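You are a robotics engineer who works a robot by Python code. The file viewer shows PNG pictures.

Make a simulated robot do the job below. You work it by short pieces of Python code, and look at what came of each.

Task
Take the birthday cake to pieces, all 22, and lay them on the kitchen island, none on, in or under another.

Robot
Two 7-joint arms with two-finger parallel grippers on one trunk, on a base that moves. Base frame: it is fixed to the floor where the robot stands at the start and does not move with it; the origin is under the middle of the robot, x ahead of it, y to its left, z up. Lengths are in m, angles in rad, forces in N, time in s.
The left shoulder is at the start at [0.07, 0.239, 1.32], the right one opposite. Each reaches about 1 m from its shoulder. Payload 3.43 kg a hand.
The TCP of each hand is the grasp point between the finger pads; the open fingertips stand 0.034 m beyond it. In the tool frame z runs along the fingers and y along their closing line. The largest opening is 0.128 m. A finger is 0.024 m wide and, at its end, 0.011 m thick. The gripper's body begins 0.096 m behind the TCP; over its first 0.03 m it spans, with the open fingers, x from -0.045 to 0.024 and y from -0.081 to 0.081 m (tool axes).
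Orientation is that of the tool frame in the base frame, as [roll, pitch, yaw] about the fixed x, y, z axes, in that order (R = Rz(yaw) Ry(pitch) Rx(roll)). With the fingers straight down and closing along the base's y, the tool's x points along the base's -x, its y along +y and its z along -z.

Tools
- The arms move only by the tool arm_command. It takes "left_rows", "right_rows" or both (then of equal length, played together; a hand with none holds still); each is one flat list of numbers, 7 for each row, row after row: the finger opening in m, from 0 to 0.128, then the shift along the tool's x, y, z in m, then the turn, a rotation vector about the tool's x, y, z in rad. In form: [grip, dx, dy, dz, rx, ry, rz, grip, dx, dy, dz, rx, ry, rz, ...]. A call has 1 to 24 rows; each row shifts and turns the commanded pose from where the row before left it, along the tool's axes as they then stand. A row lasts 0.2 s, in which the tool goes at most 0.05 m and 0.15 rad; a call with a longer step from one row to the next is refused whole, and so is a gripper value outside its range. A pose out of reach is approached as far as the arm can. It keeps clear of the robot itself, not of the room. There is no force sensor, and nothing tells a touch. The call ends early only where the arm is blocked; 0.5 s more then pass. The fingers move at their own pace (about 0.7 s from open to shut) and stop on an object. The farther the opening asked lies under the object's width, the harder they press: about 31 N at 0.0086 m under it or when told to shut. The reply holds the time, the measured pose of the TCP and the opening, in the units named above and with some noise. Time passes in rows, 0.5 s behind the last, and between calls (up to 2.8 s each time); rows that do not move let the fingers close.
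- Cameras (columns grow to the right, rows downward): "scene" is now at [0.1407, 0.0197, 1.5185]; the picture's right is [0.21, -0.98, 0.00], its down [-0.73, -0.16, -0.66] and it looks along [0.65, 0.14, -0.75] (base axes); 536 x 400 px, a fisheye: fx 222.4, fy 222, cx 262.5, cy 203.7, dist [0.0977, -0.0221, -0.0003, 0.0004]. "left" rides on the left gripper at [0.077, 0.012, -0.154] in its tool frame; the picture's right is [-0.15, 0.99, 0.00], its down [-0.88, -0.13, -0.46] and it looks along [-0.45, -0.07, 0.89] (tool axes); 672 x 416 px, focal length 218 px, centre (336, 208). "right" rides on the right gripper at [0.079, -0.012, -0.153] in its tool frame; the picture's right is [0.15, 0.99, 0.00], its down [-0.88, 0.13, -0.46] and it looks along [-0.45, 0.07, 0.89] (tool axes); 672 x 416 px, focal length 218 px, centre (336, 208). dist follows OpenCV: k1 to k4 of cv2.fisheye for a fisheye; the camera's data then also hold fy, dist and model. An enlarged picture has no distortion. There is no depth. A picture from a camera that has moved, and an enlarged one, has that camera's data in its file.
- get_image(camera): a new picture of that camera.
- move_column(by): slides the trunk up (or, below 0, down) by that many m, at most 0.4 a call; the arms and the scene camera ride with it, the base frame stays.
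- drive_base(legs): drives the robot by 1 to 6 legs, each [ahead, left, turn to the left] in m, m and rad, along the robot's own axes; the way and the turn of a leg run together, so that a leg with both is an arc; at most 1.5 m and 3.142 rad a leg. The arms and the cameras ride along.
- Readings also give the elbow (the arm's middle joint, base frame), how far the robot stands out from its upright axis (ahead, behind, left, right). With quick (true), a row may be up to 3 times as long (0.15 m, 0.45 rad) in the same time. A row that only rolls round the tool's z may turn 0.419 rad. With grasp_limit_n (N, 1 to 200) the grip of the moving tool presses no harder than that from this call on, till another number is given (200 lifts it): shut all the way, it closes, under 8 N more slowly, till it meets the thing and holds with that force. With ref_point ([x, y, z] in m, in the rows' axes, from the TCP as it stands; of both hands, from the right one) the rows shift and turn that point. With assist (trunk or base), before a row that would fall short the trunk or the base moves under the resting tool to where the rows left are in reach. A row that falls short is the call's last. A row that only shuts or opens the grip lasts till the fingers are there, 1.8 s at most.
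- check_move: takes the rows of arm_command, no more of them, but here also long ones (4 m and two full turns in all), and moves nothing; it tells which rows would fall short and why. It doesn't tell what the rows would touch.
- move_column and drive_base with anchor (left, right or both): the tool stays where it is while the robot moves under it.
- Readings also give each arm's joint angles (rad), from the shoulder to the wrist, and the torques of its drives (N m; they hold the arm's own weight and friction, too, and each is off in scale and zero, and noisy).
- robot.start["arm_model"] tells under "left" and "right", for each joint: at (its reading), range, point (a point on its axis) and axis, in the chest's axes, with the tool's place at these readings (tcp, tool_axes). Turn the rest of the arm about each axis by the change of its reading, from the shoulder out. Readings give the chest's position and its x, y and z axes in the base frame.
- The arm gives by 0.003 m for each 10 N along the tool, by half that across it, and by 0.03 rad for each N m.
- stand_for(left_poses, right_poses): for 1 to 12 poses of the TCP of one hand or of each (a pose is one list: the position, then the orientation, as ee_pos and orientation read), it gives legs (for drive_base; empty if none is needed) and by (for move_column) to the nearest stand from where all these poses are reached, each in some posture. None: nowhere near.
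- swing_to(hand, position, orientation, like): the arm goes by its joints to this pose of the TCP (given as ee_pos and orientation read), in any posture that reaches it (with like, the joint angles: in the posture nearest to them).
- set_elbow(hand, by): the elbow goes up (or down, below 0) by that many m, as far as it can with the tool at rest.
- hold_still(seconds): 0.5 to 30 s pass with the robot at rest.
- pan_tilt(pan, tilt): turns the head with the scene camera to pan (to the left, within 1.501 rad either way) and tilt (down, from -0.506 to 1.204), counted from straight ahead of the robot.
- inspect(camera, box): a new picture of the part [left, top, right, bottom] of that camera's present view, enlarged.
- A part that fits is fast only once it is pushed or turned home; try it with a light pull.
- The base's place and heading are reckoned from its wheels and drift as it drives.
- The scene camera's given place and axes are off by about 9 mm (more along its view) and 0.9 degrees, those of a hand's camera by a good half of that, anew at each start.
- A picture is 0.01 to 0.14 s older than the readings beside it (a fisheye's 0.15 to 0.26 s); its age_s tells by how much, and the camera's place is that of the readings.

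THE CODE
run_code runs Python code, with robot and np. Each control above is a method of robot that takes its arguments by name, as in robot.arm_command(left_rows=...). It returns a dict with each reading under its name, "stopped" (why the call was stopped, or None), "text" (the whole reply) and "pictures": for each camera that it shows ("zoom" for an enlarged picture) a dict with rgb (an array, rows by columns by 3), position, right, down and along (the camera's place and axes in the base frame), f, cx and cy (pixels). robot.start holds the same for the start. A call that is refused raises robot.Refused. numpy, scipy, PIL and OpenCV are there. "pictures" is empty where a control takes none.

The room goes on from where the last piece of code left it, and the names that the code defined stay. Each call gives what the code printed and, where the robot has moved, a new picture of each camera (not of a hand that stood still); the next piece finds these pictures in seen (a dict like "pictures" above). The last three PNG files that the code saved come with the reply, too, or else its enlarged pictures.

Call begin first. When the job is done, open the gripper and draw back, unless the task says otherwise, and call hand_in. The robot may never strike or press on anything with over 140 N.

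Request:
begin()

```text
The code runs in /workdir/runs/start0.
time_s: 0.0
left_ee_pos: [0.5029, 0.3375, 1.2281]
left_orientation: [-3.141, 0.001, 3.141]
left_grip_width: 0.128
left_joint angles: [-0.51, 2.344, 0.518, 2.042, 2.129, -1.182, 0.754]
left_joint torques: [13.49, 13.72, 4.69, -3.2, 0.21, 0.27, 0.21]
left_elbow: [0.2478, 0.5341, 1.5762]
right_ee_pos: [0.5103, -0.1085, 1.2545]
right_orientation: [-3.141, -0.002, 3.141]
right_grip_width: 0.128
right_joint angles: [2.197, 0.515, -1.899, 1.958, 2.073, -1.388, 1.306]
right_joint torques: [21.39, -2.41, 7.75, -2.95, 0.28, -0.08, 0.22]
right_elbow: [0.3906, -0.4254, 1.5385]
trunk travel left (down, up): [-0.8, 0.14]
robot x, y, heading: [0.0011, 0.0032, 0.004]
stands out: [0.56, 0.299, 0.624, 0.499]
chest position: [0.005, 0.0015, 1.3202]
chest axes: [[1.0, 0.0, -0.0036], [0.0, 1.0, -0.0007], [0.0036, 0.0007, 1.0]]
head pan, tilt: [0.215, 0.84]
at 0 s; pictures: scene, right, left
```

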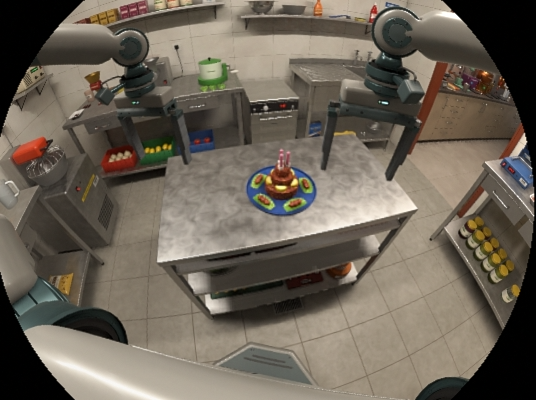

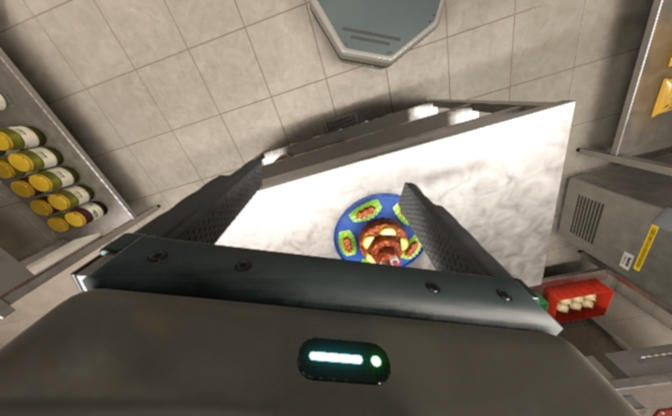

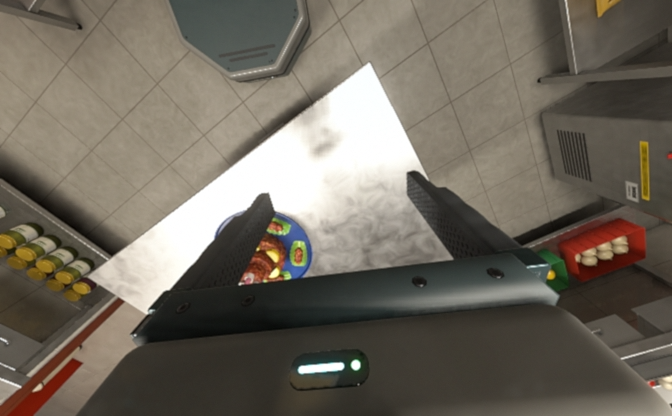

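```python
r=robot.inspect(camera="scene",box=[235,135,325,225])
print(r['text'])
print({k:v for k,v in r['pictures']['zoom'].items() if k!='rgb'})
print(robot.start.keys())
for k,v in robot.start['pictures'].items(): print(k,{a:b for a,b in v.items() if a!='rgb'})
print(robot.start['arm_model'])
r=robot.inspect(camera="right",box=[325,180,435,280])
```

```text
5.73 times; it has an f, cx and cy of its own
{'position': array([0.1407, 0.0197, 1.5185]), 'right': array([ 0.2133, -0.977 ,  0.    ]), 'down': array([-0.73  , -0.1594, -0.6646]), 'along': array([ 0.6493,  0.1418, -0.7472]), 'f': 1273.6, 'cx': 162.0, 'cy': 410.9, 'age_s': 0.196}
dict_keys(['stopped', 'text', 'time_s', 'left_ee_pos', 'left_orientation', 'left_grip_width', 'left_joint angles', 'left_joint torques', 'left_elbow', 'right_ee_pos', 'right_orientation', 'right_grip_width', 'right_joint angles', 'right_joint torques', 'right_elbow', 'trunk travel left (down, up)', 'robot x, y, heading', 'stands out', 'chest position', 'chest axes', 'head pan, tilt', 'pictures', 'arm_model'])
scene {'position': array([0.1407, 0.0197, 1.5185]), 'right': array([ 0.2133, -0.977 ,  0.    ]), 'down': array([-0.73  , -0.1594, -0.6646]), 'along': array([ 0.6493,  0.1418, -0.7472]), 'f': 222.4, 'cx': 262.5, 'cy': 203.7, 'fy': 222.0, 'dist': array([ 0.0977, -0.0221, -0.0003,  0.0004]), 'model': 'fisheye', 'age_s': 0.196}
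right {'position': array([ 0.4316, -0.1204,  1.4092]), 'right': array([-1.459e-01,  9.893e-01, -8.000e-04]), 'down': array([0.8806, 0.1303, 0.4556]), 'along': array([ 0.4508,  0.0658, -0.8902]), 'f': 217.8, 'cx': 336.0, 'cy': 208.0, 'age_s': 0.018}
left {'position': array([0.4249, 0.3489, 1.3818]), 'right': array([ 0.1464,  0.9892, -0.    ]), 'down': array([ 0.8808, -0.1304,  0.4552]), 'along': array([ 0.4503, -0.0666, -0.8904]), 'f': 217.8, 'cx': 336.0, 'cy': 208.0, 'age_s': 0.034}
{'left': {'at': [-0.50964, 2.3445, 0.51906, 2.04186, 2.12913, -1.18089, 0.75451], 'range': [[-1.15192, 2.96706], [-0.40143, 2.56563], [-2.56563, 2.56563], [0.03491, 2.51327], [-2.86234, 2.86234], [-2.00713, 2.00713], [-3.00197, 3.00197]], 'point': [[0.0652, 0.1623, 0.0007], [0.0652, 0.2385, 0.0008], [0.1088, 0.3303, 0.0794], [0.2407, 0.5334, 0.2592], [0.3372, 0.4808, 0.2349], [0.492, 0.3359, 0.1488], [0.4924, 0.3359, 0.0938]], 'axis': [[0.0, -1.0, -0.0007], [0.8747, 0.0004, -0.4846], [-0.3387, -0.7149, -0.6118], [0.1329, 0.6073, -0.7832], [-0.6763, 0.6333, 0.3763], [-0.6849, -0.7286, -0.0049], [-0.0064, -0.0007, 1.0]], 'slides': [False, False, False, False, False, False, False], 'tcp': [0.4935, 0.3361, -0.0872], 'tool_axes': [[-1.0, 0.0, -0.0064], [0.0, 1.0, 0.0007], [0.0064, 0.0007, -1.0]]}, 'right': {'at': [2.19685, 0.5154, -1.89927, 1.95896, 2.07397, -1.38736, 1.30603], 'range': [[-1.15192, 2.96706], [-0.40143, 2.56563], [-2.56563, 2.56563], [0.03491, 2.51327], [-2.86234, 2.86234], [-2.00713, 2.00713], [-3.00197, 3.00197]], 'point': [[0.0652, -0.1643, 0.0005], [0.0652, -0.2404, 0.0004], [0.1556, -0.3038, 0.0662], [0.385, -0.4248, 0.2203], [0.4411, -0.3273, 0.2165], [0.5003, -0.1101, 0.1752], [0.5007, -0.1101, 0.1202]], 'axis': [[0.0, -1.0, -0.0007], [0.5889, 0.0006, -0.8082], [0.7033, -0.4932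, 0.512], [-0.4289, 0.2801, 0.8588], [0.2587, 0.949, -0.1804], [0.9651, -0.262, 0.0058], [0.0062, 0.0005, -1.0]], 'slides': [False, False, False, False, False, False, False], 'tcp': [0.5018, -0.11, -0.0608], 'tool_axes': [[-1.0, 0.0003, -0.0062], [0.0003, 1.0, 0.0005], [0.0062, 0.0005, -1.0]]}}
at 0 s; pictures: 002_zoom.png, 003_zoom.png
```

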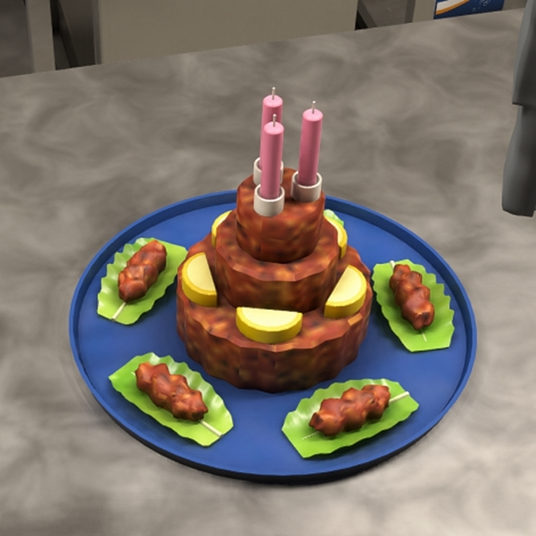

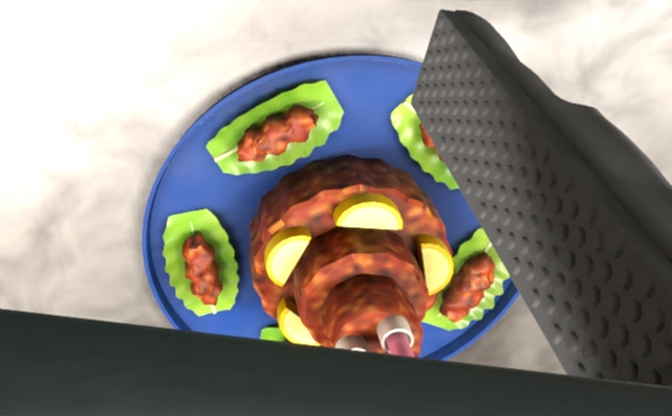

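```python
import cv2, numpy as np
from PIL import Image, ImageDraw
from scipy.spatial.transform import Rotation as Rot
np.set_printoptions(precision=4,suppress=True,linewidth=150)
def ray(p,u,v):
    if p.get('model')=='fisheye':
        K=np.array([[p['f'],0,p['cx']],[0,p['fy'],p['cy']],[0,0,1]])
        x,y=cv2.fisheye.undistortPoints(np.array([[[u,v]]],float),K,np.array(p['dist']))[0,0]
    else:
        x=(u-p['cx'])/p['f'];y=(v-p['cy'])/p['f']
    d=x*np.array(p['right'])+y*np.array(p['down'])+np.array(p['along'])
    return np.array(p['position']),d/np.linalg.norm(d)
def onz(p,u,v,z):
    o,d=ray(p,u,v); return o+d*(z-o[2])/d[2]
def tri(obs):
    A=np.zeros((3,3));b=np.zeros(3);rs=[]
    for p,u,v in obs:
        o,d=ray(p,u,v);M=np.eye(3)-np.outer(d,d);A+=M;b+=M@o;rs.append((o,M))
    X=np.linalg.solve(A,b)
    return X,[round(float(np.linalg.norm(M@(X-o))),4) for o,M in rs]
def proj(p,X):
    d=np.array(X)-p['position'];c=np.array([d@p['right'],d@p['down'],d@p['along']])
    if p.get('model')=='fisheye':
        K=np.array([[p['f'],0,p['cx']],[0,p['fy'],p['cy']],[0,0,1]])
        return cv2.fisheye.distortPoints(np.array([[c[:2]/c[2]]]),K,np.array(p['dist']))[0,0]
    return np.array([p['cx']+p['f']*c[0]/c[2],p['cy']+p['f']*c[1]/c[2]])
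S=robot.start['pictures']
print(tri([(S['scene'],157,262),(S['left'],369,63),(S['right'],575,101)]))
print(tri([(S['scene'],417,209),(S['left'],88,276)]))
for z in (0.85,0.9):
  for uv in [(157,262),(417,209),(355,135),(167,157),(281,190)]:
    print(z,uv,onz(S['scene'],*uv,z))
```

```text
(array([0.3697, 0.4247, 0.863 ]), [0.0111, 0.006, 0.0122])
(array([ 0.8226, -0.5236,  0.8574]), [0.0053, 0.0053])
0.85 (157, 262) [0.3793 0.4457 0.85  ]
0.85 (417, 209) [ 0.8378 -0.5344  0.85  ]
0.85 (355, 135) [ 1.3911 -0.285   0.85  ]
0.85 (167, 157) [0.9383 0.713  0.85  ]
0.85 (281, 190) [0.815  0.0861 0.85  ]
0.9 (157, 262) [0.3614 0.4139 0.9   ]
0.9 (417, 209) [ 0.7857 -0.4929  0.9   ]
0.9 (355, 135) [ 1.2976 -0.2622  0.9   ]
0.9 (167, 157) [0.8786 0.6612 0.9   ]
0.9 (281, 190) [0.7646 0.0812 0.9   ]
at 0 s; pictures: none, as the robot has not moved
```

```python
print(onz(S['left'],240,80,0.1),onz(S['left'],240,80,0.25),onz(S['right'],365,65,0.1),tri([(S['left'],235,80),(S['right'],385,66)]))
r=robot.drive_base(legs=[[0,0,0.434],[0,-0.27,0],[0.08,0,0]])
print(r['text'])
r=robot.pan_tilt(pan=0,tilt=0.9)
```

```text
[ 0.2789 -0.1226  0.1   ] [ 0.296  -0.0675  0.25  ] [0.27   0.0028 0.1   ] (array([0.3233, 0.0266, 0.551 ]), [0.0045, 0.0045])
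time_s: 4.8
left_ee_pos: [0.503, 0.298, 1.228]
left_orientation: [-3.14, 0.0, -2.722]
left_grip_width: 0.128
left_joint angles: [-0.51, 2.344, 0.52, 2.04, 2.129, -1.182, 0.754]
left_joint torques: [13.18, 14.32, 5.16, -3.01, 0.25, 0.4, 0.16]
left_elbow: [0.1896, 0.3704, 1.5772]
right_ee_pos: [0.693, -0.1061, 1.2549]
right_orientation: [-3.141, -0.001, -2.721]
right_grip_width: 0.128
right_joint angles: [2.197, 0.515, -1.899, 1.958, 2.075, -1.389, 1.306]
right_joint torques: [20.86, -3.24, 7.74, -2.53, 0.13, -0.11, 0.25]
right_elbow: [0.7157, -0.4432, 1.5374]
trunk travel left (down, up): [-0.8, 0.14]
robot x, y, heading: [0.1827, -0.2137, 0.415]
stands out: [0.559, 0.299, 0.624, 0.498]
chest position: [0.1867, -0.2115, 1.3194]
chest axes: [[0.9131, 0.4076, -0.0024], [-0.4077, 0.9131, -0.0009], [0.0018, 0.0018, 1.0]]
head pan, tilt: [0.215, 0.84]
at 6 s; pictures: scene, right, left
```

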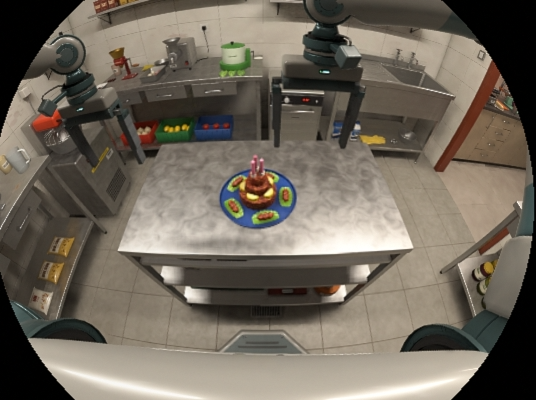

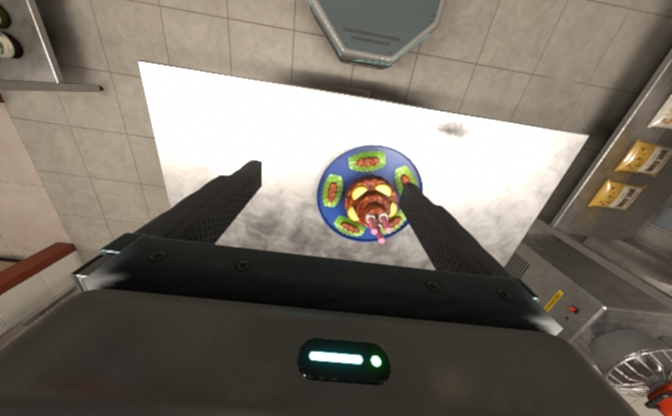

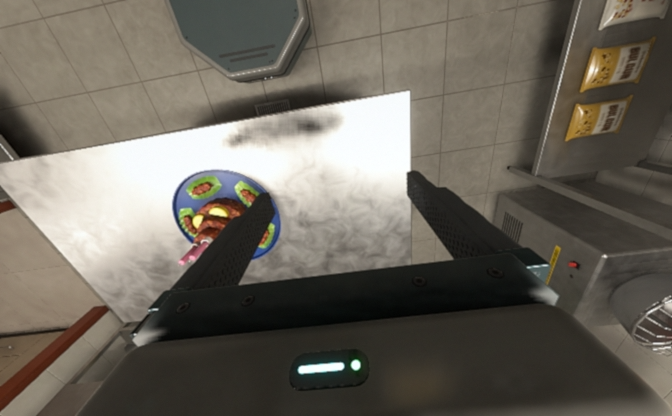

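```python
S=seen
print(tri([(S['scene'],119,250),(S['left'],409,91),(S['right'],588,135)]))
print(tri([(S['scene'],413,248),(S['right'],138,61)]))
for uv in [(119,250),(413,248),(366,143),(162,143),(258,198)]:
    print(uv,onz(S['scene'],*uv,0.86))
print('base',tri([(S['left'],278,77),(S['right'],388,66),(S['scene'],243,331)]),tri([(S['left'],234,81),(S['right'],341,61),(S['scene'],288,331)]))
r=robot.inspect(camera="right",box=[310,138,430,250]); zr=r['pictures']['zoom']
r=robot.inspect(camera="scene",box=[213,145,303,235]); zs=r['pictures']['zoom']
r=robot.inspect(camera="left",box=[165,160,290,275]); zl=r['pictures']['zoom']
```

```text
(array([0.3747, 0.4188, 0.8621]), [0.0099, 0.0037, 0.0133])
(array([ 0.7804, -0.5034,  0.9067]), [0.0003, 0.0003])
(119, 250) [0.3802 0.4324 0.86  ]
(413, 248) [ 0.8163 -0.5296  0.86  ]
(366, 143) [ 1.3729 -0.2785  0.86  ]
(162, 143) [0.9354 0.6947 0.86  ]
(258, 198) [0.799  0.0787 0.86  ]
base (array([ 0.4037, -0.0082,  0.2126]), [0.0189, 0.0148, 0.0078]) (array([ 0.495 , -0.2189,  0.1734]), [0.0054, 0.0093, 0.0129])
at 6 s; pictures: 007_zoom.png, 008_zoom.png, 009_zoom.png
```

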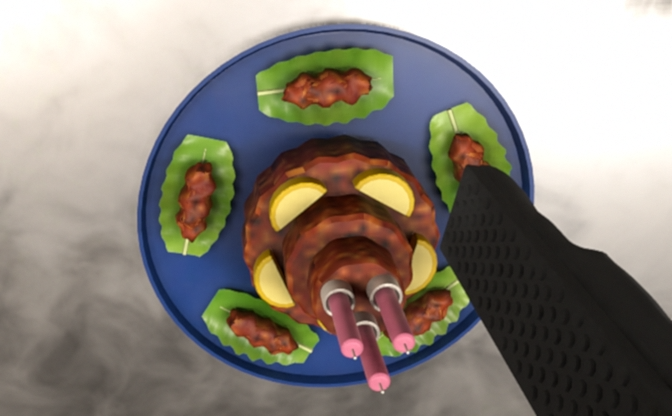

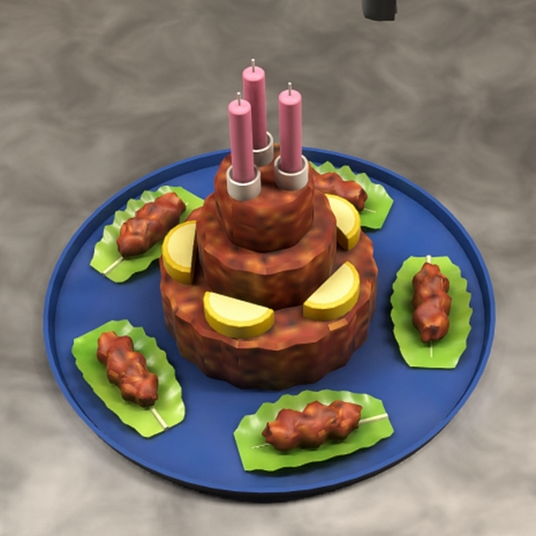

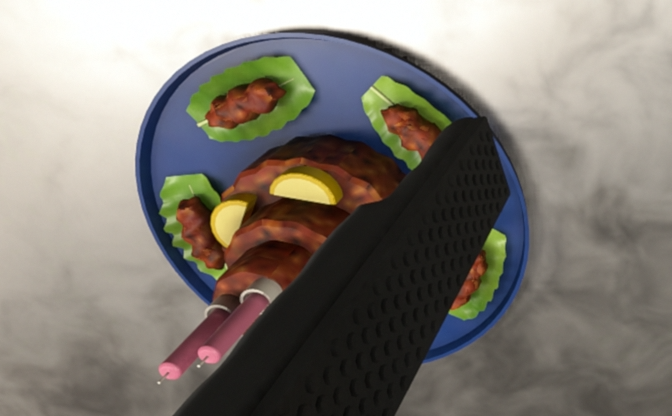

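```python
r=robot.drive_base(legs=[[0.085,0,0.008]])
print(r['text'])
last=r
hs=[]
for i in range(3):
    last=robot.hold_still(seconds=0.5); hs.append(last['robot x, y, heading']); print(last['robot x, y, heading'],last['right_ee_pos'],last['right_orientation'],last['chest position'])
```

```text
time_s: 8.1
left_ee_pos: [0.5768, 0.3354, 1.2286]
left_orientation: [-3.14, 0.001, -2.714]
left_grip_width: 0.128
left_joint angles: [-0.51, 2.344, 0.52, 2.04, 2.129, -1.182, 0.754]
left_joint torques: [13.03, 14.09, 6.01, -3.53, 0.32, 0.36, 0.16]
left_elbow: [0.2603, 0.409, 1.5753]
right_ee_pos: [0.7693, -0.067, 1.2554]
right_orientation: [-3.138, 0.0, -2.714]
right_grip_width: 0.128
right_joint angles: [2.197, 0.515, -1.899, 1.958, 2.075, -1.389, 1.306]
right_joint torques: [20.98, -3.15, 7.52, -2.55, 0.17, -0.15, 0.24]
right_elbow: [0.7921, -0.4056, 1.5383]
trunk travel left (down, up): [-0.8, 0.14]
robot x, y, heading: [0.2606, -0.1807, 0.426]
stands out: [0.559, 0.299, 0.624, 0.498]
chest position: [0.2637, -0.1774, 1.3193]
chest axes: [[0.9096, 0.4154, -0.0025], [-0.4154, 0.9096, -0.0008], [0.002, 0.0017, 1.0]]
head pan, tilt: [0.0, 0.901]
[0.2608, -0.1806, 0.426] [0.7703, -0.0672, 1.2555] [-3.138, -0.001, -2.714] [0.2654, -0.1778, 1.3198]
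[0.2608, -0.1806, 0.426] [0.7712, -0.0667, 1.254] [-3.138, -0.001, -2.714] [0.2652, -0.1775, 1.319]
[0.2608, -0.1806, 0.426] [0.7712, -0.0666, 1.2541] [-3.138, -0.001, -2.714] [0.2651, -0.1775, 1.319]
at 10 s; pictures: scene, right, left
```

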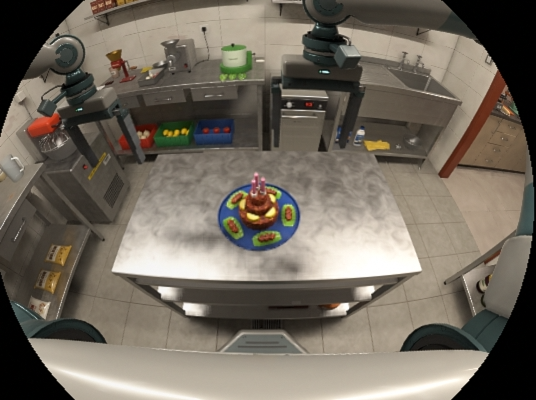

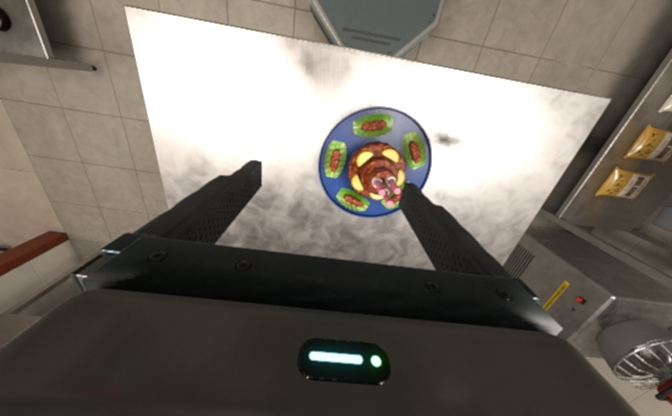

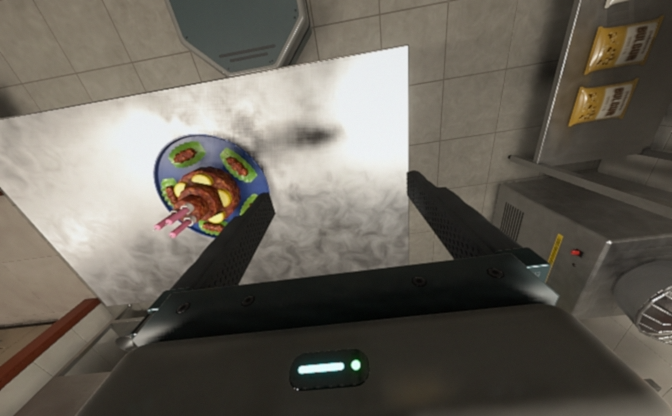

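```python
W0=np.array([0.2608,-0.1806,0]);WH=0.426
RW=Rot.from_euler('z',WH).as_matrix()
def toW(p): return RW.T@(np.array(p)-W0)
def toB(p): return RW@np.array(p)+W0
def picW(p):
    q=dict(p);q['position']=toW(p['position'])
    for k in('right','down','along'):q[k]=RW.T@np.array(p[k])
    return q
def pose(h,r=None):
    r=r or last
    return toW(r[h+'_ee_pos']),RW.T@Rot.from_euler('xyz',r[h+'_orientation']).as_matrix()
R0=np.diag([-1.,1,-1])
def RD(yaw=0,tilt=0,side=0):
    # yaw deg about vertical; tilt>0: fingers lean toward yaw heading (tool -x); side: about the heading axis
    return Rot.from_euler('z',yaw,degrees=True).as_matrix()@Rot.from_euler('y',-tilt,degrees=True).as_matrix()@Rot.from_euler('x',side,degrees=True).as_matrix()@R0
G={'left':0.128,'right':0.128}
def mkrows(p,R,wps,g,v=0.045,w=0.14):
    rows=[]
    for (p1,R1) in wps:
        p1=np.array(p1,float); R1=R if R1 is None else R1
        rv=Rot.from_matrix(R.T@R1).as_rotvec()
        ang=np.linalg.norm(rv)
        n=int(max(1,np.ceil(np.linalg.norm(p1-p)/v),np.ceil(ang/w)))
        dp=(p1-p)/n; dR=Rot.from_rotvec(rv/n).as_matrix()
        for i in range(n):
            rows.append([g,*(R.T@dp),*(rv/n)]); R=R@dR
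        p=p1
    return rows
def send(h,rows,**kw):
    global last
    for i in range(0,len(rows),24):
        last=robot.arm_command(**{h+'_rows':[float(x) for r in rows[i:i+24] for x in r]},**kw)
        if last['stopped']:
            print('STOPPED',last['stopped']); return False
    return True
def go(h,p1,R1=None,g=None,v=0.045,w=0.14,via=(),fix=0,quiet=False,**kw):
    if g is not None:G[h]=g
    p,R=pose(h); R1=R if R1 is None else R1
    ok=send(h,mkrows(p,R,list(via)+[(p1,R1)],G[h],v,w),**kw)
    for k in range(fix):
        p,R=pose(h)
        if not ok or (np.linalg.norm(p-p1)<0.0008 and Rot.from_matrix(R.T@R1).magnitude()<0.006):break
        ok=send(h,mkrows(p,R,[(p1,R1)],G[h],v,w))
    p,R=pose(h); e=np.linalg.norm(p-p1);a=Rot.from_matrix(R.T@R1).magnitude()
    if not quiet or e>0.003 or a>0.02: print(h,'at',p,'err %.4f %.3f'%(e,a),'grip',last[h+'_grip_width'])
    if not ok or e>0.015 or a>0.08:
        print(last['text']); raise RuntimeError('move failed')
    return ok
def chk(h,wps):
    p,R=pose(h)
    rows=mkrows(p,R,wps,G[h],v=0.15,w=0.4)
    return robot.check_move(**{h+'_rows':[float(x) for r in rows[:24] for x in r]})['text']
def grip(h,g,n=1,**kw):
    G[h]=g; send(h,[[g,0,0,0,0,0,0]]*n,**kw); return last[h+'_grip_width']
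def snap(cam,box=None):
    r=robot.get_image(camera=cam) if box is None else robot.inspect(camera=cam,box=[int(b) for b in box])
    q=picW(r['pictures'][cam if box is None else 'zoom'])
    if cam!='scene': q['tcp'],q['R']=pose(cam);q['hand']=cam
    return q
def save(p,name): Image.fromarray(np.asarray(p['rgb'] if isinstance(p,dict) else p).astype(np.uint8)).save(name)
S={k:picW(v) for k,v in seen.items()}
print(tri([(S['scene'],111,272),(S['left'],408,45),(S['right'],610,99)]))
print(tri([(S['scene'],421,271),(S['right'],124,6)]))
for uv in [(111,272),(421,271),(372,152),(156,153),(259,216)]:
    print(uv,onz(S['scene'],*uv,0.86))
print(pose('right'),pose('left'))
print(chk('right',[([0.60,0,1.15],RD(0))]))
print(chk('right',[([0.60,0,1.15],RD(0)),([0.72,0.05,0.89],RD(0))]))
print(chk('left',[([0.60,0.1,1.15],RD(0)),([0.72,0.05,0.89],RD(0))]))
```

```text
(array([0.3518, 0.5027, 0.8596]), [0.0104, 0.0039, 0.0112])
(array([ 0.3464, -0.5121,  0.9008]), [0.0014, 0.0014])
(111, 272) [0.357 0.515 0.86 ]
(421, 271) [ 0.36   -0.5444  0.86  ]
(372, 152) [ 0.9868 -0.5481  0.86  ]
(156, 153) [0.9739 0.532  0.86  ]
(259, 216) [0.5976 0.0141 0.86  ]
(array([ 0.5119, -0.1071,  1.2541]), array([[-1.    , -0.0016, -0.001 ],
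       [-0.0016,  1.    , -0.0036],
       [ 0.001 , -0.0036, -1.    ]])) (array([0.5026, 0.3385, 1.2285]), array([[-1.    , -0.0016, -0.001 ],
       [-0.0016,  1.    , -0.0016],
       [ 0.001 , -0.0016, -1.    ]]))
every row is in reach
every row is in reach
left hand would fall short: row 2, 3, 4 (row 2: joint 1, 2 at its end (1 is at the shoulder); short by 0.062 m and 0.0 rad; another posture of the arm reaches the last pose; with assist the robot looks for a place from which the rows are in reach)
at 10 s; pictures: scene
```

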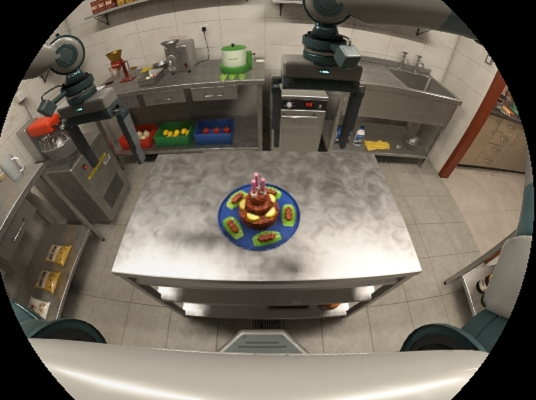

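```python
zrW,zsW,zlW=picW(zr),picW(zs),picW(zl)
print(tri([(zrW,355,357),(zsW,290,83)]),tri([(zrW,406,351),(zsW,239,93),(zlW,199,366)]),tri([(zrW,382,391),(zsW,253,60)]))
go('right',[0.58,0.0,1.17],RD(0),fix=1)
V={}
V['a']=snap('right')
save(V['a'],'a.png')
print(V['a']['position'],V['a']['tcp'])
```

```text
(array([ 0.5675, -0.0095,  1.0727]), [0.0118, 0.0118]) (array([0.5786, 0.0214, 1.0524]), [0.0143, 0.0121, 0.003]) (array([0.5889, 0.0101, 1.0694]), [0.0121, 0.0121])
right at [ 0.5792 -0.0014  1.1694] err 0.0017 0.003 grip 0.128
[ 0.5    -0.0119  1.3231] [ 0.5792 -0.0014  1.1694]
at 13 s; pictures: scene, right, a.png
```

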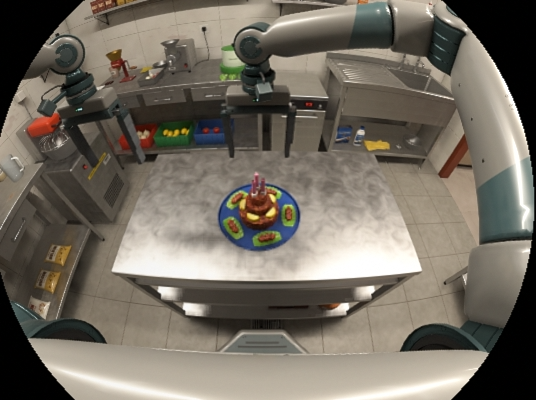

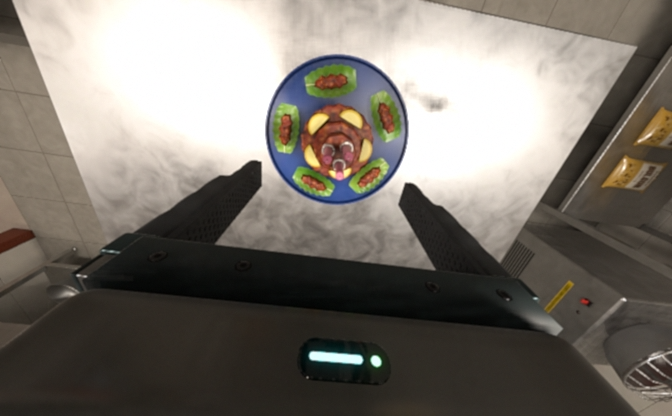

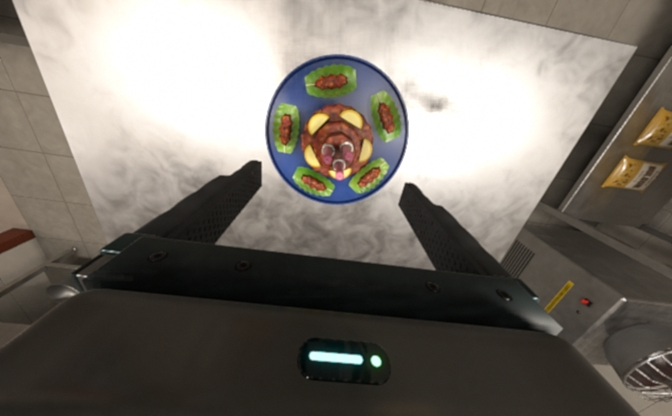

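```python
def zoom(cam,X,rad,base=None):
    p=base or snap(cam)
    c=proj(p,X); d=np.linalg.norm(np.array(X)-p['position']); s=max(p['f']*rad/d,20)
    H,Wd=p['rgb'].shape[:2]
    b=[max(0,c[0]-s),max(0,c[1]-s),min(Wd,c[0]+s),min(H,c[1]+s)]
    return snap(cam,b)
C=np.array([0.58,0.01,0.92])
views=[]
P=[([0.58,0,1.16],RD(0)),([0.60,-0.06,1.15],RD(45)),([0.62,-0.05,1.15],RD(90)),([0.68,0.0,1.15],RD(90,0)),([0.66,0.0,1.16],RD(0,-15)),([0.50,0.0,1.15],RD(0,10)),([0.58,0.07,1.15],RD(-45)),([0.58,0.04,1.15],RD(-90)),([0.56,-0.06,1.15],RD(0))]
for p,R in P:
    t=chk('right',[(p,R)])
    if 'every row' not in t: print('skip',p,t);continue
    go('right',p,R)
    last=robot.hold_still(seconds=0.5)
    views.append(zoom('right',C,0.16))
    print(last['right_joint angles'])
m=np.vstack([np.hstack([v['rgb'] for v in views[i:i+2]]) for i in range(0,len(views)-1,2)])
save(m,'m.png')
```

```text
right at [0.5806 0.0005 1.1611] err 0.0014 0.008 grip 0.128
[1.991, 0.237, -1.937, 1.686, 1.955, -1.281, 1.328]
right at [ 0.5996 -0.0607  1.1507] err 0.0011 0.007 grip 0.128
[1.911, 0.377, -1.874, 1.705, 1.866, -1.36, 0.464]
right at [ 0.6204 -0.0499  1.1496] err 0.0006 0.005 grip 0.128
[1.855, 0.346, -1.808, 1.613, 1.833, -1.426, -0.346]
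right at [ 0.6794 -0.0003  1.1503] err 0.0007 0.005 grip 0.128
[1.81, 0.178, -1.794, 1.295, 1.847, -1.461, -0.497]
right at [ 0.6592 -0.      1.1595] err 0.0009 0.004 grip 0.128
[1.843, 0.094, -1.916, 1.084, 2.166, -1.588, 0.899]
right at [ 0.5002 -0.0004  1.1497] err 0.0006 0.007 grip 0.128
[2.133, 0.225, -2.021, 2.066, 1.756, -1.086, 1.717]
right at [0.5805 0.0705 1.1504] err 0.0008 0.006 grip 0.128
[2.042, 0.044, -2.04, 1.548, 2.091, -1.187, 2.072]
right at [0.5795 0.0402 1.1497] err 0.0006 0.004 grip 0.128
[2.138, 0.059, -2.18, 1.616, 2.194, -1.07, 2.784]
right at [ 0.5608 -0.0616  1.1495] err 0.0019 0.007 grip 0.128
[2.026, 0.374, -2.002, 1.847, 1.925, -1.223, 1.326]
at 33 s; pictures: scene, right, m.png
```

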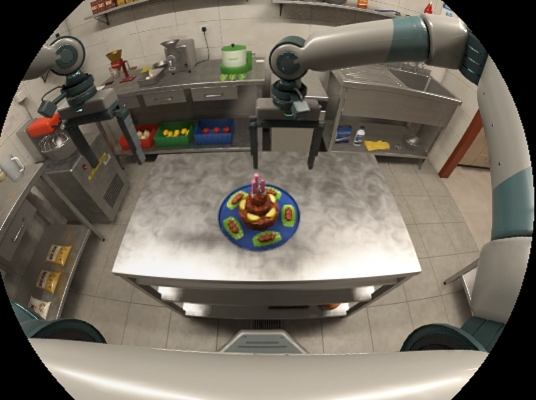

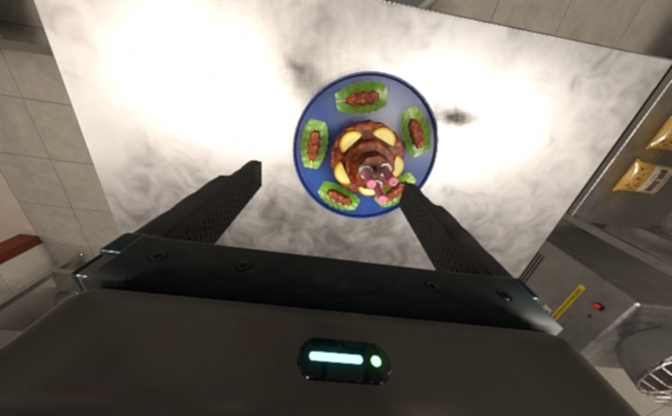

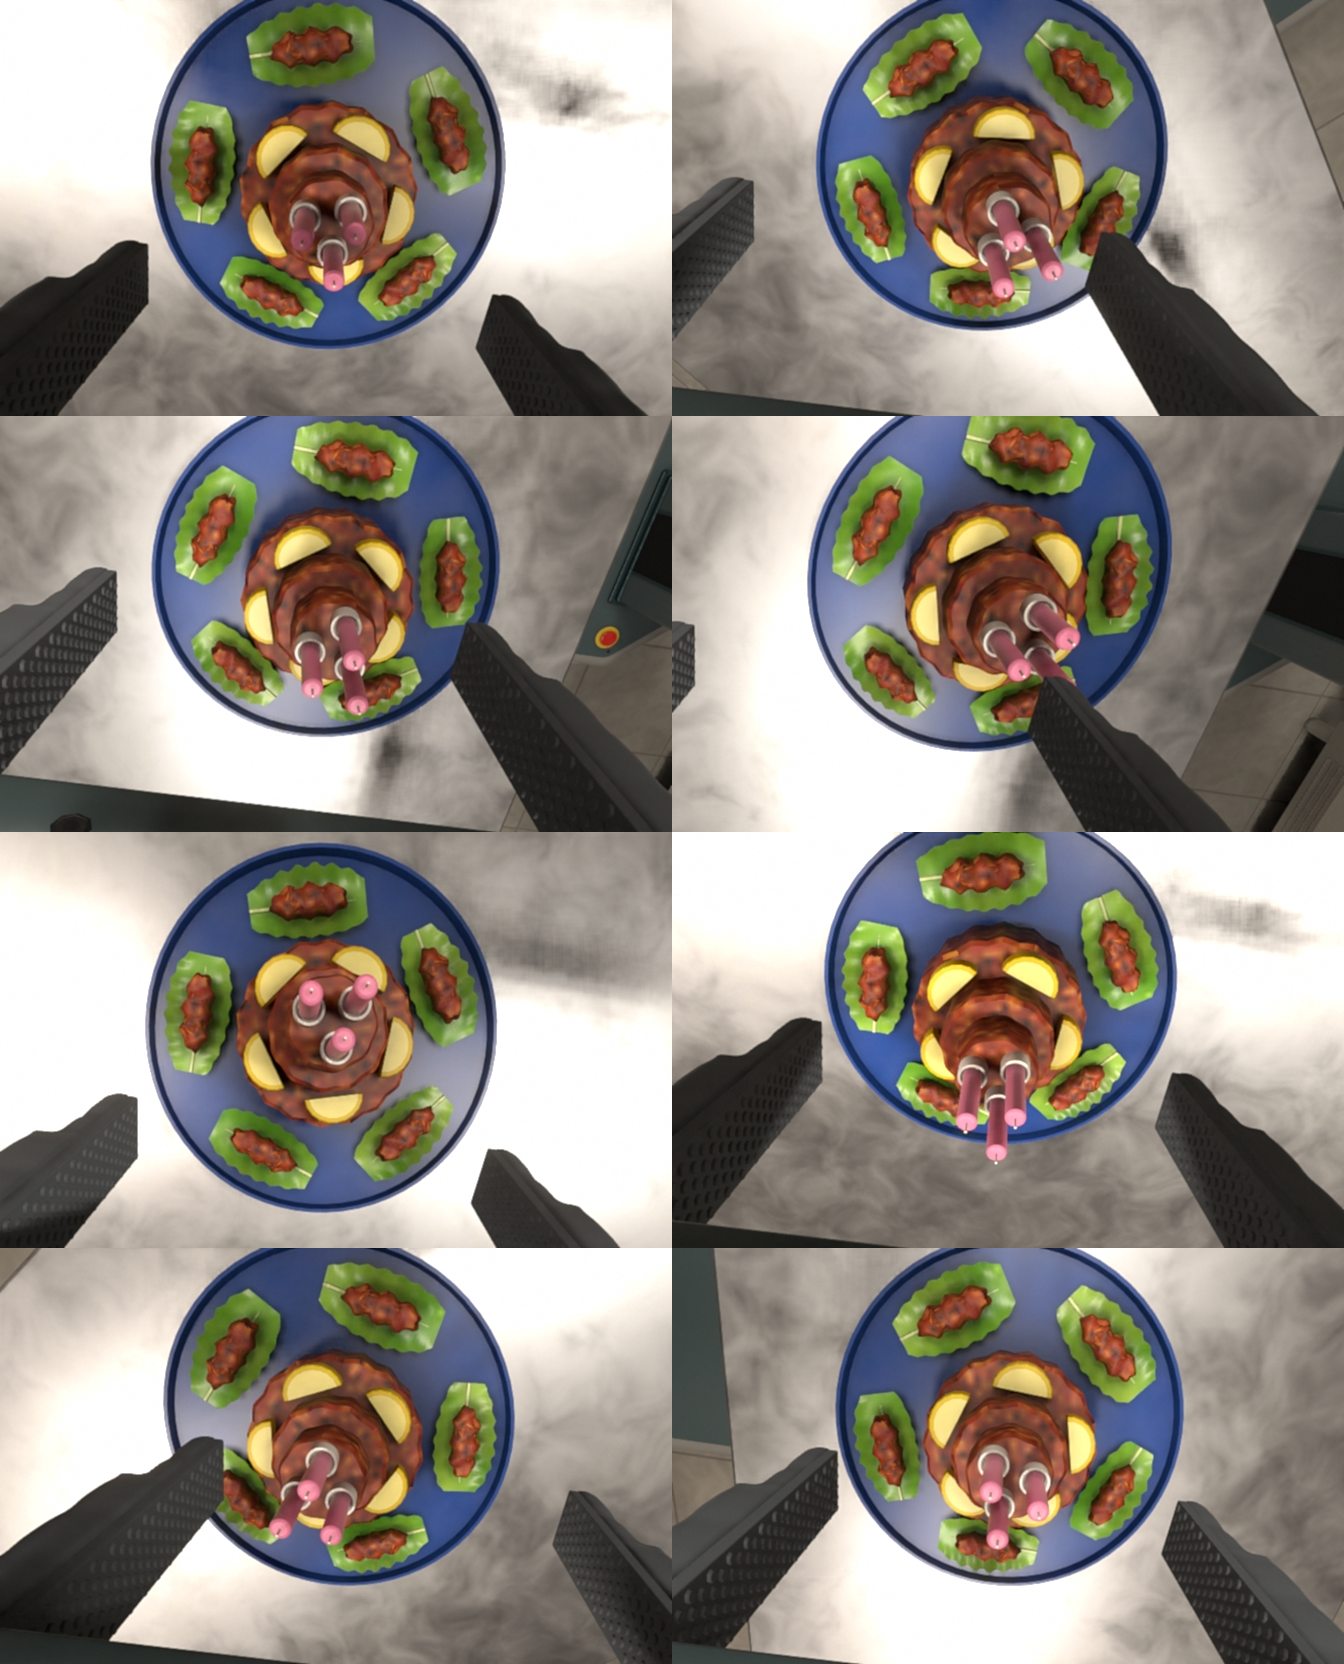

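```python
from scipy.optimize import least_squares
def projN(p,X):
    d=np.asarray(X)-p['position'];z=d@p['along']
    return np.stack([p['cx']+p['f']*(d@p['right'])/z,p['cy']+p['f']*(d@p['down'])/z],-1)
def ortho(p,c,z,half=0.16,n=800):
    # picture up = +x, left = +y
    t=(np.arange(n)+0.5)/n*2*half-half
    X=np.stack([c[0]-t[:,None]+0*t[None,:],c[1]-t[None,:]+0*t[:,None],np.full((n,n),z)],-1)
    uv=(projN(p,X)-0.5).astype(np.float32)
    return cv2.remap(np.asarray(p['rgb']),uv[...,0],uv[...,1],cv2.INTER_CUBIC),uv+0.5
def corr(p,x):
    q=dict(p);R=p['R'];dR=R@Rot.from_rotvec(x[3:6]).as_matrix()@R.T
    q['position']=p['position']+R@x[:3]
    for k in('right','down','along'):q[k]=dR@p[k]
    return q
def matches(views,C,z=0.89,tol=0.008,half=0.16):
    sift=cv2.SIFT_create(contrastThreshold=0.015);F=[]
    for v in views:
        im,uv=ortho(v,C,z,half,640)
        g=cv2.cvtColor(im,cv2.COLOR_RGB2GRAY)
        hsv=cv2.cvtColor(im,cv2.COLOR_RGB2HSV);mask=cv2.erode(((hsv[...,1]>70)&(hsv[...,2]>40)).astype(np.uint8),np.ones((3,3)))
        k,d=sift.detectAndCompute(g,mask)
        pts=np.array([[cv2.getRectSubPix(uv[...,j].copy(),(1,1),kk.pt)[0,0] for j in(0,1)] for kk in k])
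        F.append((pts,d))
    M=[]
    for i in range(len(views)):
        for j in range(i+1,len(views)):
            for a,b in cv2.BFMatcher().knnMatch(F[i][1],F[j][1],k=2):
                if a.distance<0.7*b.distance:
                    pa,pb=F[i][0][a.queryIdx],F[j][0][a.trainIdx]
                    X,e=tri([(views[i],*pa),(views[j],*pb)])
                    if e[0]<tol and 0.8<X[2]<1.1:M.append((i,j,*pa,*pb))
    return np.array(M)
M=matches(views,C);print(len(M))
def rays(p,uv):
    d=((uv[:,0]-p['cx'])/p['f'])[:,None]*p['right']+((uv[:,1]-p['cy'])/p['f'])[:,None]*p['down']+p['along']
    return d/np.linalg.norm(d,axis=1)[:,None]
def resid(x,views,M,pts=False):
    vs=[corr(v,x[:6]+np.r_[x[6+6*i:12+6*i]]) for i,v in enumerate(views)]
    A=np.zeros((len(M),3));B=A.copy();a=A.copy();b=A.copy()
    for i,v in enumerate(vs):
        m=M[:,0]==i;A[m]=v['position'];a[m]=rays(v,M[m,2:4])
        m=M[:,1]==i;B[m]=v['position'];b[m]=rays(v,M[m,4:6])
    n=np.cross(a,b);nn=np.linalg.norm(n,axis=1)
    e=((B-A)*n).sum(1)/nn
    if pts:
        t=(np.cross(B-A,b)*n).sum(1)/nn**2
        return A+a*t[:,None],e,nn
    s=e/0.0003; s=np.sign(s)*np.sqrt(2*np.log1p(s*s/2))
    return np.r_[s*0.5,x[:3]/0.005,x[3:6]/0.008,(x[6:].reshape(-1,6)/np.array([.0004]*3+[.001]*3)).ravel()]
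x0=np.zeros(6+6*len(views))
sol=least_squares(resid,x0,args=(views,M),x_scale=0.001)
print(sol.x[:6]);print(sol.x[6:].reshape(-1,6))
print(np.sqrt(np.diag(np.linalg.inv(sol.jac.T@sol.jac)))[:6])
X,e,nn=resid(sol.x,views,M,True);print(np.median(abs(e)),np.median(abs(resid(x0,views,M,True)[1])))
for v in views[:3]: print(v['R'].T@(v['position']-v['tcp']))
ok=(abs(e)<0.0005)&(nn>0.15)
import matplotlib;matplotlib.use('Agg');import matplotlib.pyplot as plt
fig,ax=plt.subplots(1,2,figsize=(14,7));ax[0].scatter(-X[ok,1],X[ok,0],c=X[ok,2],s=6);ax[0].axis('equal');ax[0].grid()
ax[1].scatter(np.hypot(X[ok,0]-0.585,X[ok,1]-0.005),X[ok,2],s=4);ax[1].grid();plt.savefig('p.png')
```

```text
1110
[-0.0078  0.0029 -0.0008 -0.0019  0.0005 -0.0056]
[[ 0.0002 -0.0005 -0.0001  0.0009  0.0008  0.0004]
 [-0.0002 -0.0001  0.      0.0005 -0.0004  0.0004]
 [ 0.0001 -0.0003  0.0005  0.0007  0.0004 -0.0001]
 [-0.0002  0.0004  0.0002 -0.0009 -0.0002 -0.0001]
 [-0.      0.0002 -0.0003 -0.0008 -0.0003  0.0004]
 [-0.0001  0.0004 -0.0003 -0.0009 -0.0005 -0.0005]
 [-0.0004 -0.0002 -0.0003  0.0006 -0.0011 -0.0004]
 [ 0.0002  0.0002  0.0004 -0.0004  0.0007  0.0003]
 [ 0.0003 -0.0001  0.      0.0002  0.0004 -0.0005]]
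[0.0008 0.0006 0.0028 0.0009 0.0015 0.0039]
0.00022502574763945093 0.0023501822194817255
[ 0.0793 -0.0108 -0.1526]
[ 0.0795 -0.0104 -0.1527]
[ 0.0786 -0.0105 -0.1538]
Traceback (most recent call last):
  File "code9", line 59, in <module>
    import matplotlib;matplotlib.use('Agg');import matplotlib.pyplot as plt
    ^^^^^^^^^^^^^^^^^
ModuleNotFoundError: No module named 'matplotlib'
at 33 s; pictures: none, as the robot has not moved
```

```python
CAL={'right':sol.x[:6].copy(),'left':np.zeros(6)}
vs=[corr(v,sol.x[:6]+sol.x[6+6*i:12+6*i]) for i,v in enumerate(views)]
def mark(p,pts,col=(255,0,0),im=None,s=1,r=3):
    im=im if im is not None else cv2.resize(np.asarray(p['rgb']),None,fx=s,fy=s,interpolation=cv2.INTER_CUBIC).copy()
    for X in pts:
        u=projN(p,X)*s-0.5; cv2.circle(im,(int(round(u[0]*8)),int(round(u[1]*8))),r*8,col,1,cv2.LINE_AA,3)
    return im
ims=[]
for box,sg in(([225,140,305,220],-1),([370,160,450,240],1)):
    z=snap('right',box);zc=corr(z,CAL['right'])
    pts=[z['tcp']+z['R']@np.array([x,sg*y,zz]) for x in(-.012,.012) for y in(.064,.075) for zz in(.034,)]
    im=mark(zc,pts,(255,0,0));im=mark(z,pts,(0,255,0),im);ims.append(im)
    V['f%d'%sg]=z
save(np.hstack(ims),'f.png')
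pl=np.full((700,1000,3),255,np.uint8)
for x in X[ok]:
    rr=np.hypot(x[0]-0.592,x[1]-0.005);cv2.circle(pl,(int(rr*6000),int(700-(x[2]-0.84)*3000)),2,(0,0,0),-1)
for zz in np.arange(0.84,1.07,0.01):
    y=int(700-(zz-0.84)*3000);cv2.line(pl,(0,y),(1000,y),(200,200,255));cv2.putText(pl,'%.2f'%zz,(950,y),0,0.4,(0,0,255))
save(pl,'p.png')
```

```text
at 33 s; pictures: f.png, p.png
```

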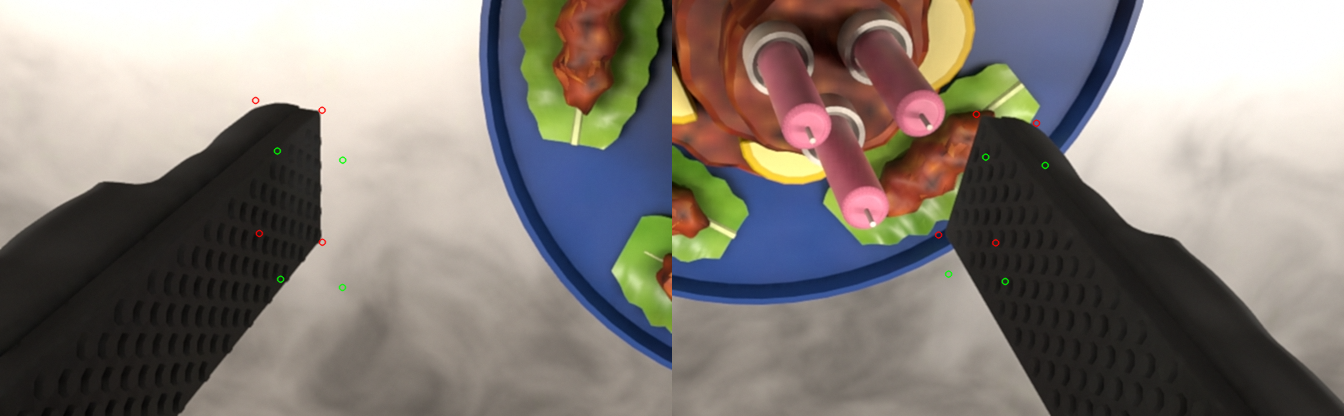

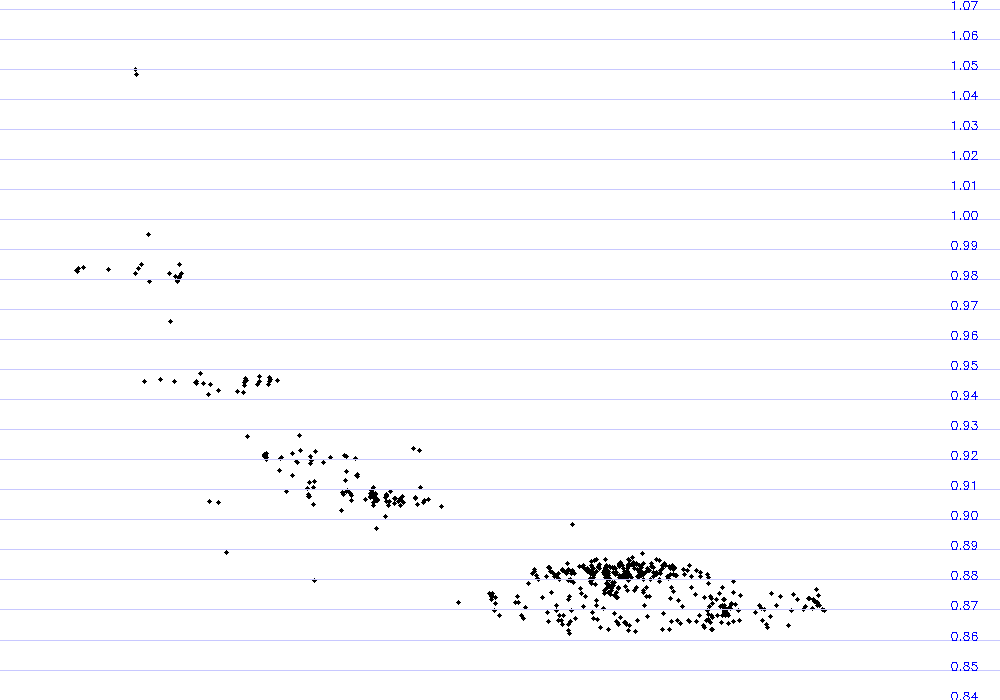

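```python
def omap(p,c,z,half=0.08,n=640,step=0.01):
    im,_=ortho(p,c,z,half,n);im=im.copy();ov=im.copy();k=n/(2*half)
    lab=2 if half<=0.1 else 4
    for i in range(int(np.ceil((c[0]-half)/step)),int((c[0]+half)/step)+1):
        y=int(round((c[0]+half-i*step)*k-0.5));cv2.line(ov,(0,y),(n,y),(0,255,255) if i%lab==0 else (255,255,255),1)
        if i%lab==0:cv2.putText(im,'%.2f'%(i*step),(2,y-2),0,0.45,(255,0,0));cv2.putText(ov,'%.2f'%(i*step),(2,y-2),0,0.45,(255,0,0))
    for i in range(int(np.ceil((c[1]-half)/step)),int(np.floor((c[1]+half)/step))+1):
        x=int(round((c[1]+half-i*step)*k-0.5));cv2.line(ov,(x,0),(x,n),(0,255,255) if i%lab==0 else (255,255,255),1)
        if i%lab==0:cv2.putText(im,'%.2f'%(i*step),(x+2,12),0,0.45,(255,0,0));cv2.putText(ov,'%.2f'%(i*step),(x+2,12),0,0.45,(255,0,0))
    return cv2.addWeighted(im,0.75,ov,0.25,0)
c0=[0.59,0.0]
save(np.vstack([np.hstack([omap(vs[4],c0,0.907),omap(vs[4],c0,0.946)]),np.hstack([omap(vs[4],c0,0.983),omap(vs[4],c0,1.048)])]),'o.png')
save(omap(vs[4],c0,0.872,0.16,960),'o2.png')
print(vs[4]['position'])
# candle wax tops
for ob in ([(0,301,240),(1,1015-672,241),(2,352,660-416),(4,311,992-832),(5,967-672,1121-832)],
           [(0,356,233),(1,1052-672,270),(2,356,705-416),(4,366,986-832),(5,1016-672,1116-832)],
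           [(0,333,281),(1,1004-672,288),(2,312,688-416),(4,342,1039-832),(5,997-672,1151-832)]):
    print(tri([(vs[i],u,v) for i,u,v in ob]))
```

```text
[ 0.6308 -0.0082  1.3263]
(array([ 0.5806, -0.0089,  1.0427]), [0.0006, 0.0004, 0.0009, 0.0006, 0.0003])
(array([0.5732, 0.0183, 1.0417]), [0.0003, 0.0003, 0.0007, 0.0006, 0.0002])
(array([0.6   , 0.0107, 1.0429]), [0.0007, 0.0004, 0.0003, 0.0007, 0.0008])
at 33 s; pictures: o.png, o2.png
```

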